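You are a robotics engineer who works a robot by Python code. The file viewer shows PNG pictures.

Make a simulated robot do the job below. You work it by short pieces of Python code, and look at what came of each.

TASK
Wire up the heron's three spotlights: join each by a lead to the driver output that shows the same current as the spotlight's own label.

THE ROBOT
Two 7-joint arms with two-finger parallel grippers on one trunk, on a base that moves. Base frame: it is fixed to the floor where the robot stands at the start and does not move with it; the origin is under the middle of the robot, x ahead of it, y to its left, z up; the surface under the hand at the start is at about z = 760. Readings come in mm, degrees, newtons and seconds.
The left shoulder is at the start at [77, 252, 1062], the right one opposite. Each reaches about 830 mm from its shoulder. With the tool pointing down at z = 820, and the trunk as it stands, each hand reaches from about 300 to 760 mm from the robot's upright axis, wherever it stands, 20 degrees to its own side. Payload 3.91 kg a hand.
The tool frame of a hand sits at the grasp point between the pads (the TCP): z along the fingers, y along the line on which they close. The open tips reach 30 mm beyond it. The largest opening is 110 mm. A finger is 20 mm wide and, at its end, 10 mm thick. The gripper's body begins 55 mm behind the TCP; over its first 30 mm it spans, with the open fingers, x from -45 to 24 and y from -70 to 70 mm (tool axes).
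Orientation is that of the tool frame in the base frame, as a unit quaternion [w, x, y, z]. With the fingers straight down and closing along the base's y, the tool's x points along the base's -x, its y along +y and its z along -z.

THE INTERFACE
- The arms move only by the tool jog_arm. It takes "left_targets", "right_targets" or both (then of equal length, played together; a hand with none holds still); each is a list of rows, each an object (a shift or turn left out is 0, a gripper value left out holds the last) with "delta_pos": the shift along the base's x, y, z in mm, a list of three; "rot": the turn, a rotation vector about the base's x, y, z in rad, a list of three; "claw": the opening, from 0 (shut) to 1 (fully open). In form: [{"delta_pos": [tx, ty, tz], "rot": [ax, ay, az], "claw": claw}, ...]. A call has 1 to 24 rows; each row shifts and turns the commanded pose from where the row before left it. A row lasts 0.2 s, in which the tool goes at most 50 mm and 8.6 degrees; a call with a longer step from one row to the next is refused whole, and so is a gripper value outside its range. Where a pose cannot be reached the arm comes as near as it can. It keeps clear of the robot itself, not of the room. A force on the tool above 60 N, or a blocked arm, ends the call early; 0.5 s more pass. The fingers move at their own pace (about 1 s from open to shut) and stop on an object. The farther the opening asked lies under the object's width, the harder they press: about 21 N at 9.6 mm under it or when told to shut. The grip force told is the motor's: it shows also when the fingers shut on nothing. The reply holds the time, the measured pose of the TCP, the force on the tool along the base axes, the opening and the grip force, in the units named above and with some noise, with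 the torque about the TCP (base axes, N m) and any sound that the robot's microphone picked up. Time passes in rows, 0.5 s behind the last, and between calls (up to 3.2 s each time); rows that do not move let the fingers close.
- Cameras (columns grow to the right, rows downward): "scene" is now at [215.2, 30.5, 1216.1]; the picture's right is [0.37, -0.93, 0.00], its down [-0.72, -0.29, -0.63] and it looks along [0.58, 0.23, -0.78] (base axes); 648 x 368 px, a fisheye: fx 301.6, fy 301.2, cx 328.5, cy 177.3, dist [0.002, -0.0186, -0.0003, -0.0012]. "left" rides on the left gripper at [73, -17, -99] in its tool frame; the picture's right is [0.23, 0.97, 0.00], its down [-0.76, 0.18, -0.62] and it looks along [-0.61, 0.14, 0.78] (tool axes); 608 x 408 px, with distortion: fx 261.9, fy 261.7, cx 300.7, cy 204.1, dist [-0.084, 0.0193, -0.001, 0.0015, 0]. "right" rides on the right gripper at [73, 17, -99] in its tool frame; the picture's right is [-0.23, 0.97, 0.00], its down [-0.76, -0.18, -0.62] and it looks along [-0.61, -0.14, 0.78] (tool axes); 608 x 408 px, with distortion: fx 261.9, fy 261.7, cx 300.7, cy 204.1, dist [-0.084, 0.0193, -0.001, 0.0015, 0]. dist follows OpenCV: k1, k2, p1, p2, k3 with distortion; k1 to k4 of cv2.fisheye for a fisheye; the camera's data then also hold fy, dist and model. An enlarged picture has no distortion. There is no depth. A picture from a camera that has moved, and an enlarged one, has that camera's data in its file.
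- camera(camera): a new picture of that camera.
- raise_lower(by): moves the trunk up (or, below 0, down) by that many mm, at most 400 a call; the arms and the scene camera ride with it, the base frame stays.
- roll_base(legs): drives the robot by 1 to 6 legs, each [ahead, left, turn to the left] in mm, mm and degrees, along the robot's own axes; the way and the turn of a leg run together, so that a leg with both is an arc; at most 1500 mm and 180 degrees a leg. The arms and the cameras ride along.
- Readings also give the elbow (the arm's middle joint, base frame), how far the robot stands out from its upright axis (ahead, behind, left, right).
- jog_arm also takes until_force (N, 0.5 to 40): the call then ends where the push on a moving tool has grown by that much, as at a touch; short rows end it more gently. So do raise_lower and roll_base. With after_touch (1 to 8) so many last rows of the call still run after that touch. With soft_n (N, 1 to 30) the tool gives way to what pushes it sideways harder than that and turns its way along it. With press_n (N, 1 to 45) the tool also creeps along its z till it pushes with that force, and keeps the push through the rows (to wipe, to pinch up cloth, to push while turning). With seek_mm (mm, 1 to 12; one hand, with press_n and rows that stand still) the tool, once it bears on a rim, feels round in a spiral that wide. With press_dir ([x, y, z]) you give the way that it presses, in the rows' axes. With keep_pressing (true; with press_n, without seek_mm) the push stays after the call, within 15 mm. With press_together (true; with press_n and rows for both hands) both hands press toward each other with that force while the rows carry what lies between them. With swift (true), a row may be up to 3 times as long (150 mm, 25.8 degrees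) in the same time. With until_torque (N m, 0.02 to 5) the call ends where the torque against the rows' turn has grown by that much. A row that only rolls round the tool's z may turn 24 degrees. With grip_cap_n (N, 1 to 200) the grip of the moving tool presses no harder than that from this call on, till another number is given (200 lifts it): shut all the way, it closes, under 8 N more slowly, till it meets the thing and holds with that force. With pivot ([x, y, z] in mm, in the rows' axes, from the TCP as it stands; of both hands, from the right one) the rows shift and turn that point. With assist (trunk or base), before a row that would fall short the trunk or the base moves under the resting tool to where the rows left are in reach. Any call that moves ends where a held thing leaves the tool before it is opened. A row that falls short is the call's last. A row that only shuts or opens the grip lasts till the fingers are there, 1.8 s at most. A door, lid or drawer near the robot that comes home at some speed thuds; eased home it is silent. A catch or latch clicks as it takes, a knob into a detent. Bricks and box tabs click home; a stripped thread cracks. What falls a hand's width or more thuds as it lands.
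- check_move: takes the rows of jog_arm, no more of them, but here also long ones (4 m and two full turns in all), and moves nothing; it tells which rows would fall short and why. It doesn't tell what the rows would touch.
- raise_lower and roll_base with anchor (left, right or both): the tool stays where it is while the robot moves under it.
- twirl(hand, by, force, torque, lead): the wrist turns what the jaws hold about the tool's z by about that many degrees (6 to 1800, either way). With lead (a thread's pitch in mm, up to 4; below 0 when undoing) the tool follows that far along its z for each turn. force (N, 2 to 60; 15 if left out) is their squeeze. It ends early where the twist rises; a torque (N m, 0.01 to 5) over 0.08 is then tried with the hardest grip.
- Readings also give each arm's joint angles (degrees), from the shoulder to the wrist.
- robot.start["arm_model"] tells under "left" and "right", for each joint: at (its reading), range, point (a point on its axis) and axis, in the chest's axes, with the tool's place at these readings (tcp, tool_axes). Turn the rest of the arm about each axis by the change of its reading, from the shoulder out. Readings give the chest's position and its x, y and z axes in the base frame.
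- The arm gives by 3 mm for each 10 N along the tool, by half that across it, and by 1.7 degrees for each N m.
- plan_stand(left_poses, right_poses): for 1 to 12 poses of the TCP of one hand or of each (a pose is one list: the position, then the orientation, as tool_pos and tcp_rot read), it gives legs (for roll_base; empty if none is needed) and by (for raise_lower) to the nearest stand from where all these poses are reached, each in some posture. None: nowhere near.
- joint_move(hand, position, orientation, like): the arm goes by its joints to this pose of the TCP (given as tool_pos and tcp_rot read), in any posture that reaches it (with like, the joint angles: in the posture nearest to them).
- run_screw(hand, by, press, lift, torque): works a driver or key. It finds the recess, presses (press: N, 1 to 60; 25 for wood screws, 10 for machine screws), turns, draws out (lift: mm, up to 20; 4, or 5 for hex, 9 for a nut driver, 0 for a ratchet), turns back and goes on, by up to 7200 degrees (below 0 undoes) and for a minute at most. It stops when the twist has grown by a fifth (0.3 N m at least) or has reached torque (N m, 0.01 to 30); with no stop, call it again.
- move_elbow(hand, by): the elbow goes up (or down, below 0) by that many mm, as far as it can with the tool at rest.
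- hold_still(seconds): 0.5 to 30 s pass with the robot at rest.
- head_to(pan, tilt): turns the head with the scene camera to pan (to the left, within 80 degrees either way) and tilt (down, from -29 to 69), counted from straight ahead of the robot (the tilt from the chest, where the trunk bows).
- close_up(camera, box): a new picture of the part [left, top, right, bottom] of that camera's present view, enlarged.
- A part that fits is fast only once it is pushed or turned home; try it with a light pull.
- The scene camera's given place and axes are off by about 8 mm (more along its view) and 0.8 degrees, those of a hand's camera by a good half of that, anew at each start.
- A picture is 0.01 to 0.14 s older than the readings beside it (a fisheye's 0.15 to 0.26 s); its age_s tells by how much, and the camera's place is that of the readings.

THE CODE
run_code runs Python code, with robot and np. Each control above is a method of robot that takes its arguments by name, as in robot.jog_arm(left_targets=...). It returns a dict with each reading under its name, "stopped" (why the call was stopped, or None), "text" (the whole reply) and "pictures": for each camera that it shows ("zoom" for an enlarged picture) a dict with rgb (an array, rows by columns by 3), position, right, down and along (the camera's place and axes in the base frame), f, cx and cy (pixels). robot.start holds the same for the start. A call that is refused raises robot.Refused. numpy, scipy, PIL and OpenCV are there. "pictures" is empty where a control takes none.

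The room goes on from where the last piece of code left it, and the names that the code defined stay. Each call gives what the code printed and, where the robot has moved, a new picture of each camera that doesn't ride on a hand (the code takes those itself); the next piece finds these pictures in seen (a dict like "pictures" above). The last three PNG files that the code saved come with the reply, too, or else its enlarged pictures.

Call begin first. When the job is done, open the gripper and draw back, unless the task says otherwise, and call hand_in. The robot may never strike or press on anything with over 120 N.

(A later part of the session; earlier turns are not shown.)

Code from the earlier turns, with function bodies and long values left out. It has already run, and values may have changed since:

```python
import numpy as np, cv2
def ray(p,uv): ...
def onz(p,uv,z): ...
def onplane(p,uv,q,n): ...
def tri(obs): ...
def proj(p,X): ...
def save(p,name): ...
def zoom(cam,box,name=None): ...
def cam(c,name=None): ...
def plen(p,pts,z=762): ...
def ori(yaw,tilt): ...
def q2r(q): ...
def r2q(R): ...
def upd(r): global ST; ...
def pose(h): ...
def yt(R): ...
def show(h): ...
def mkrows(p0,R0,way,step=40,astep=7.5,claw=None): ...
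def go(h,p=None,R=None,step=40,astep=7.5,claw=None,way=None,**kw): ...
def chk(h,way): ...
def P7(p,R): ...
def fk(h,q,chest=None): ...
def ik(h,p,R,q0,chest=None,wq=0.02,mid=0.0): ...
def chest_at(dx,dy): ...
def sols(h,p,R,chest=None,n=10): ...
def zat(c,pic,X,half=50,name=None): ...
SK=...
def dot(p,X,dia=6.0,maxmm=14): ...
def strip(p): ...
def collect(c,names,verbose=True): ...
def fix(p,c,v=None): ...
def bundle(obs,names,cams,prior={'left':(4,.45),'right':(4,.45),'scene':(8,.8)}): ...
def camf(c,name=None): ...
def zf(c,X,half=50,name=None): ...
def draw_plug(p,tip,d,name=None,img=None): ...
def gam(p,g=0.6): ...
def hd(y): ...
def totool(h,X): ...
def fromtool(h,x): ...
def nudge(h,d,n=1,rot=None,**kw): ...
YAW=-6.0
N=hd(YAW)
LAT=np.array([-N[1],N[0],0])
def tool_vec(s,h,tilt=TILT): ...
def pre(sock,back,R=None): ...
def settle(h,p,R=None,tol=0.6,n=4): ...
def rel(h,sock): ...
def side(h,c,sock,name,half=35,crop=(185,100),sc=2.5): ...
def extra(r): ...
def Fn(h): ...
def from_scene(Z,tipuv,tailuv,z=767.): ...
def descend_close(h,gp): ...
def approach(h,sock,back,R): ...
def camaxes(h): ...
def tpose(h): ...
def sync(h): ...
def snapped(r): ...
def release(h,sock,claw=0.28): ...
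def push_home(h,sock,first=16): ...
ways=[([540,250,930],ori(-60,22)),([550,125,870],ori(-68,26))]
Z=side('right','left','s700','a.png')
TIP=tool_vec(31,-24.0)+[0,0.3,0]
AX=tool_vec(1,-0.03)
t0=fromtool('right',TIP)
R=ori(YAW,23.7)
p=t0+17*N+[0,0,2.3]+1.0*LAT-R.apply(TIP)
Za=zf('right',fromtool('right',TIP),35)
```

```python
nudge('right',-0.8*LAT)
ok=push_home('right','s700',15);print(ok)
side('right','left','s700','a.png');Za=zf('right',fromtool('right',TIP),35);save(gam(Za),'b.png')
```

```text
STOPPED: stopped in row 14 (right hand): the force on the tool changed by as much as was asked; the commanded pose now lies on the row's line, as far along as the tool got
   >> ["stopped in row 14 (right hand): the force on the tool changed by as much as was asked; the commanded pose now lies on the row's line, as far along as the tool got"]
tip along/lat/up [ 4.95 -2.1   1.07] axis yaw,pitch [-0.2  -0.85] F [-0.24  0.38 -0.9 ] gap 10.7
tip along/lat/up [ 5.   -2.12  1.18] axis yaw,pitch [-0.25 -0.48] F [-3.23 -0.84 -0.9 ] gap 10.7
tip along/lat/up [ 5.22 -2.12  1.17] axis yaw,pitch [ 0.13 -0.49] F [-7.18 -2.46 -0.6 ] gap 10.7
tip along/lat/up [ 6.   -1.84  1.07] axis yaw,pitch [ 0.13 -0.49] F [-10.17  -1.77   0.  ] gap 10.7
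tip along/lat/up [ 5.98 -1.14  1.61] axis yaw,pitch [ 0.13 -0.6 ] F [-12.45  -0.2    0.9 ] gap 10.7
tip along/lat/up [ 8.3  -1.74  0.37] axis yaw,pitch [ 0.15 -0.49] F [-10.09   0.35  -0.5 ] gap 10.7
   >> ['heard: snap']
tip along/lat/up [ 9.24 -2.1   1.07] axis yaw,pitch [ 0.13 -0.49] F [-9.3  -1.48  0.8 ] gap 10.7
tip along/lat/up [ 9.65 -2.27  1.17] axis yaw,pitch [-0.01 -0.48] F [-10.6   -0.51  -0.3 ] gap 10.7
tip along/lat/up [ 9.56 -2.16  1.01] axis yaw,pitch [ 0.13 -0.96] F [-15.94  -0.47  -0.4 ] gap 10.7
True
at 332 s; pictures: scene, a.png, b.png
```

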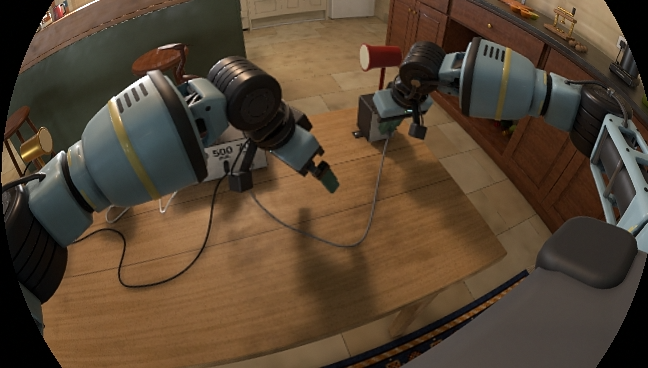

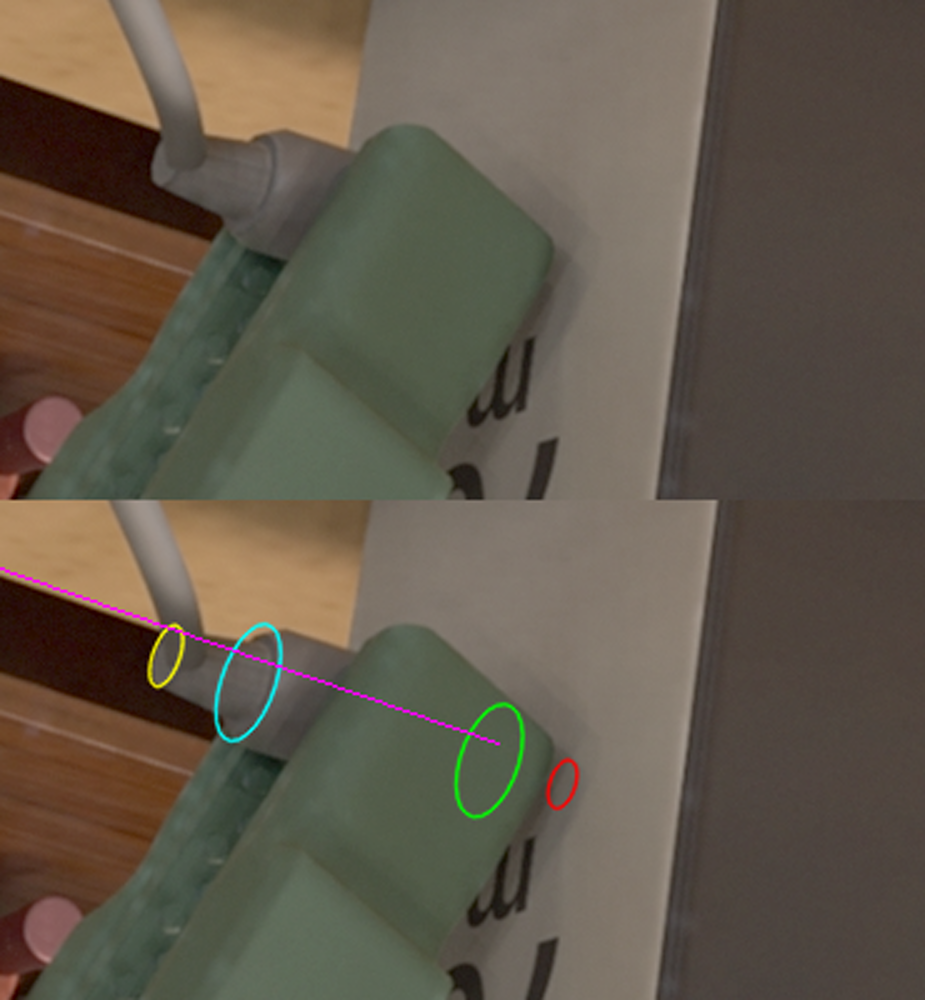

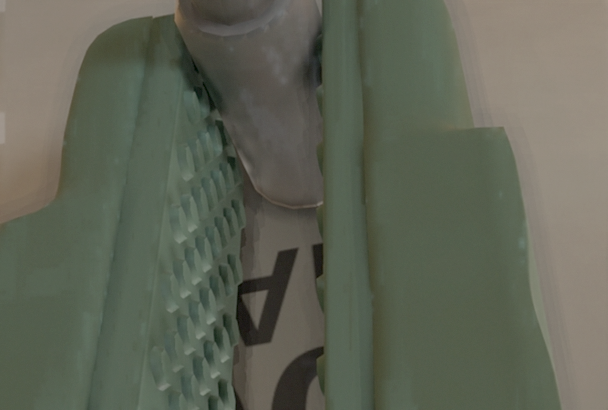

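```python
release('right','s700')
Zr=zf('left',SK['s700']-15*N,28,'a.png');Za=zf('right',SK['s700']-15*N,40,'b.png')
```

```text
tip along/lat/up [ 9.65 -2.15  1.04] axis yaw,pitch [ 0.13 -0.73] F [-12.61  -0.52   0.3 ] gap 10.7
tip along/lat/up [ 9.6  -2.22  1.01] axis yaw,pitch [ 0.02 -0.6 ] F [-8.66 -1.81 -1.6 ] gap 10.7
tip along/lat/up [ 9.54 -2.18  1.07] axis yaw,pitch [-0.01 -0.48] F [-5.71 -3.11 -1.1 ] gap 10.7
tip along/lat/up [ 9.54 -2.17  1.1 ] axis yaw,pitch [ 0.13 -0.26] F [-3.48 -1.37 -2.  ] gap 10.7
tip along/lat/up [ 9.54 -2.29  1.13] axis yaw,pitch [-0.01 -0.01] F [ 1.53 -1.15  0.  ] gap 10.7
tip along/lat/up [ 9.54 -2.29  1.13] axis yaw,pitch [-0.01 -0.01] F [ 2.83 -1.11 -1.3 ] gap 10.7
tip along/lat/up [ 9.59 -2.22  1.06] axis yaw,pitch [ 0.02 -0.15] F [ 0.72 -0.13 -2.1 ] gap 10.7
tip along/lat/up [10.03 -2.02  2.9 ] axis yaw,pitch [ 0.13 -0.26] F [ 0.32 -0.17 -0.2 ] gap 31.0
right t 340.4 p [ 574.4 -103.5  891.3] yaw/tilt/roll [-6.01 23.71 -0.15] F [-0.1, 0.2, -0.2] M [-0.03, 0.01, 0.01] gap 31.0 grip 0.1 
   J [124.1, 65.3, -93.0, 104.8, -106.9, 72.7, -131.6] elbow [243.5, -264.5, 1074.1]
at 340 s; pictures: scene, a.png, b.png
```

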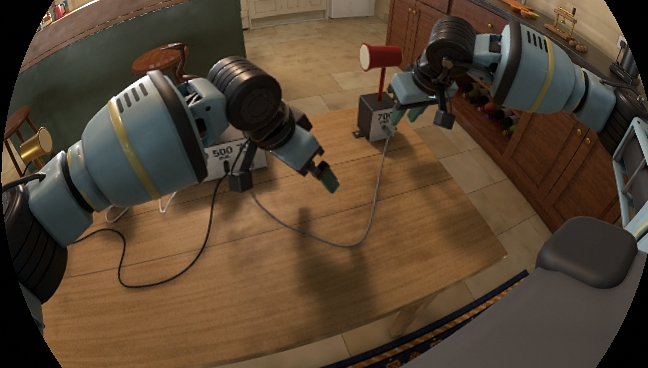

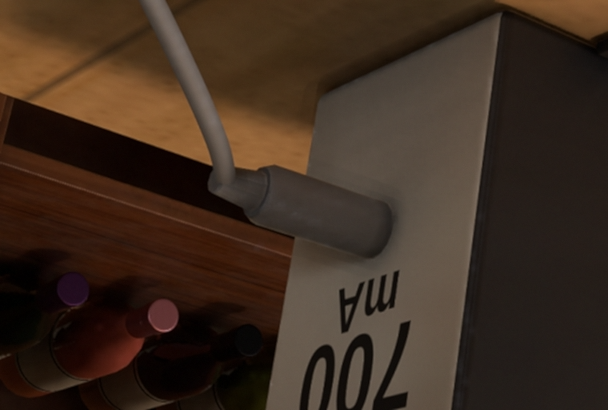

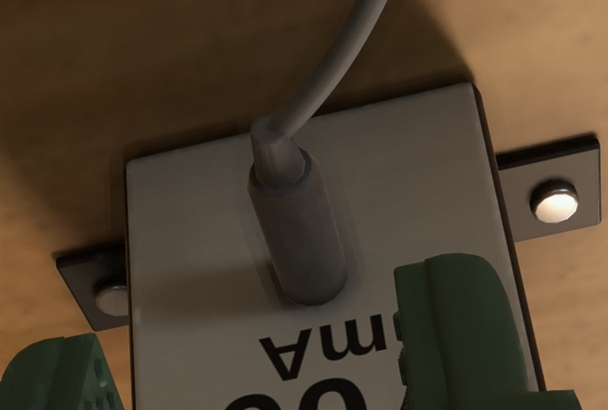

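```python
go('right',way=[([500,-100,960],ori(-6,15)),([440,-80,1040],ori(-6,5))],step=30,claw=1.0);show('right')
go('left',way=[([510,200,970],ori(-55,18)),([460,450,1030],ori(-30,10)),([430,620,1050],ori(-20,5))],step=30,claw=1.0);show('left')
upd(robot.head_to(pan=0,tilt=45));upd(robot.hold_still(seconds=2))
zf('scene',(SK['s500']+SK['s250'])/2-30*N,55,'a.png');zf('scene',SK['d350']-20*N-15*LAT+[0,0,20],70,'b.png');zf('scene',SK['s700']-20*N+[0,0,30],45,'c.png');
```

```text
right t 342.4 p [ 442.8  -78.7 1040.6] yaw/tilt/roll [-6.09  4.94 -0.2 ] F [0.9, -0.6, -0.4] M [-0.01, -0.02, 0.02] gap 110.2 grip 0.1 
   J [141.0, 68.7, -83.6, 114.7, -77.1, 106.1, -126.0] elbow [213.3, -276.5, 1123.9]
left t 346.9 p [ 428.2  621.1 1046.9] yaw/tilt/roll [-20.06   5.03  -0.16] F [-0.5, 0.1, -0.1] M [-0.01, -0.02, -0.01] gap 109.9 grip 0.1 
   J [136.9, 69.2, -75.9, 116.1, 105.6, -108.0, 30.2] elbow [213.1, 828.8, 1110.9]
at 350 s; pictures: scene, a.png, b.png, c.png
```

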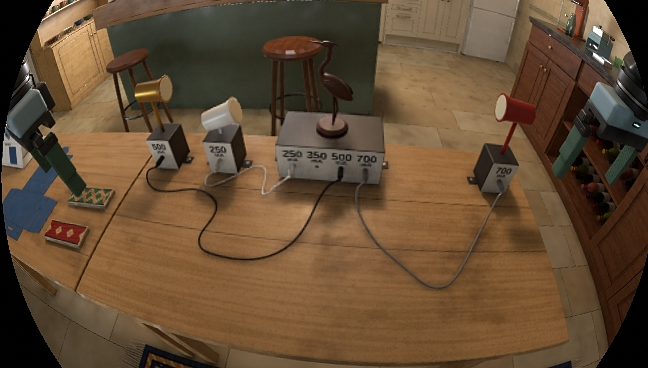

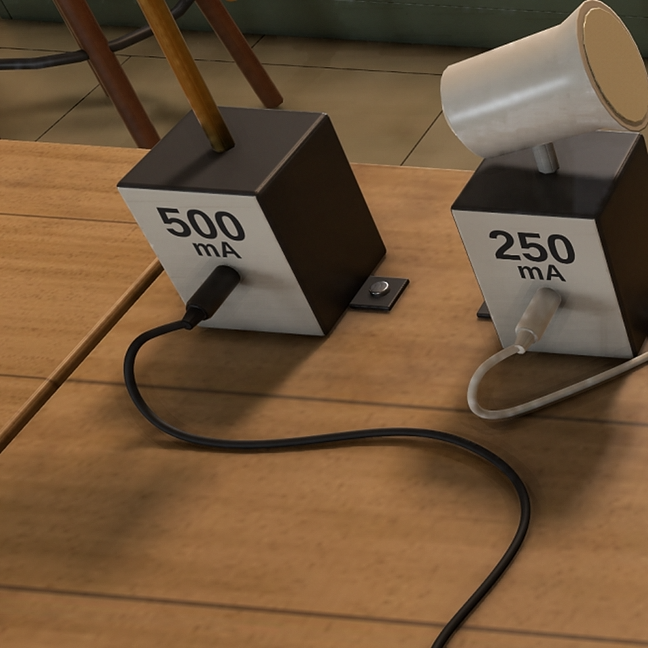

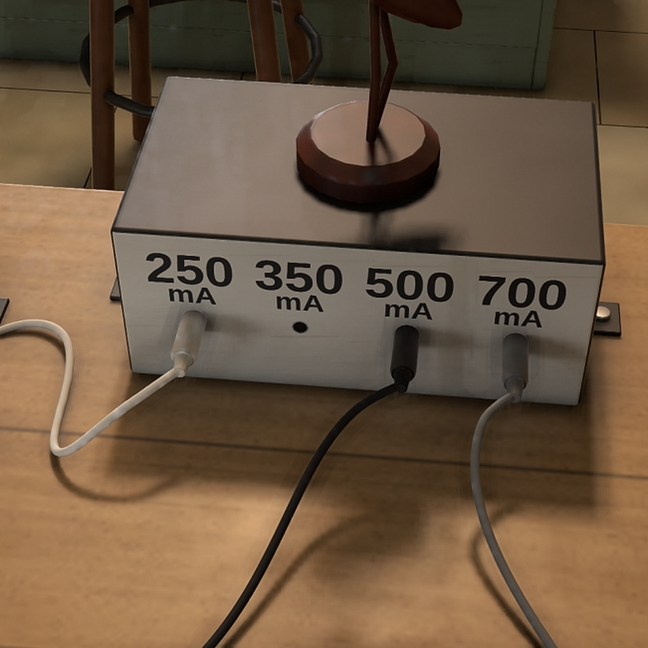

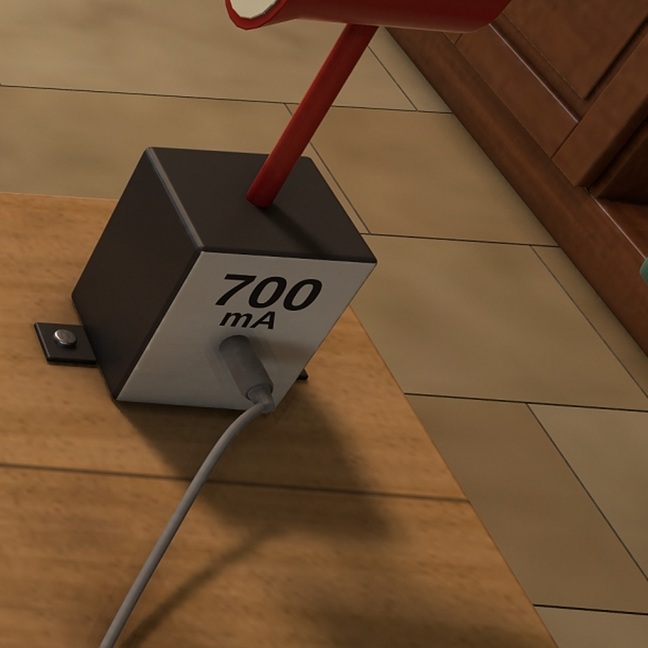

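Request:
hand_in()

```text
Handed in.
```

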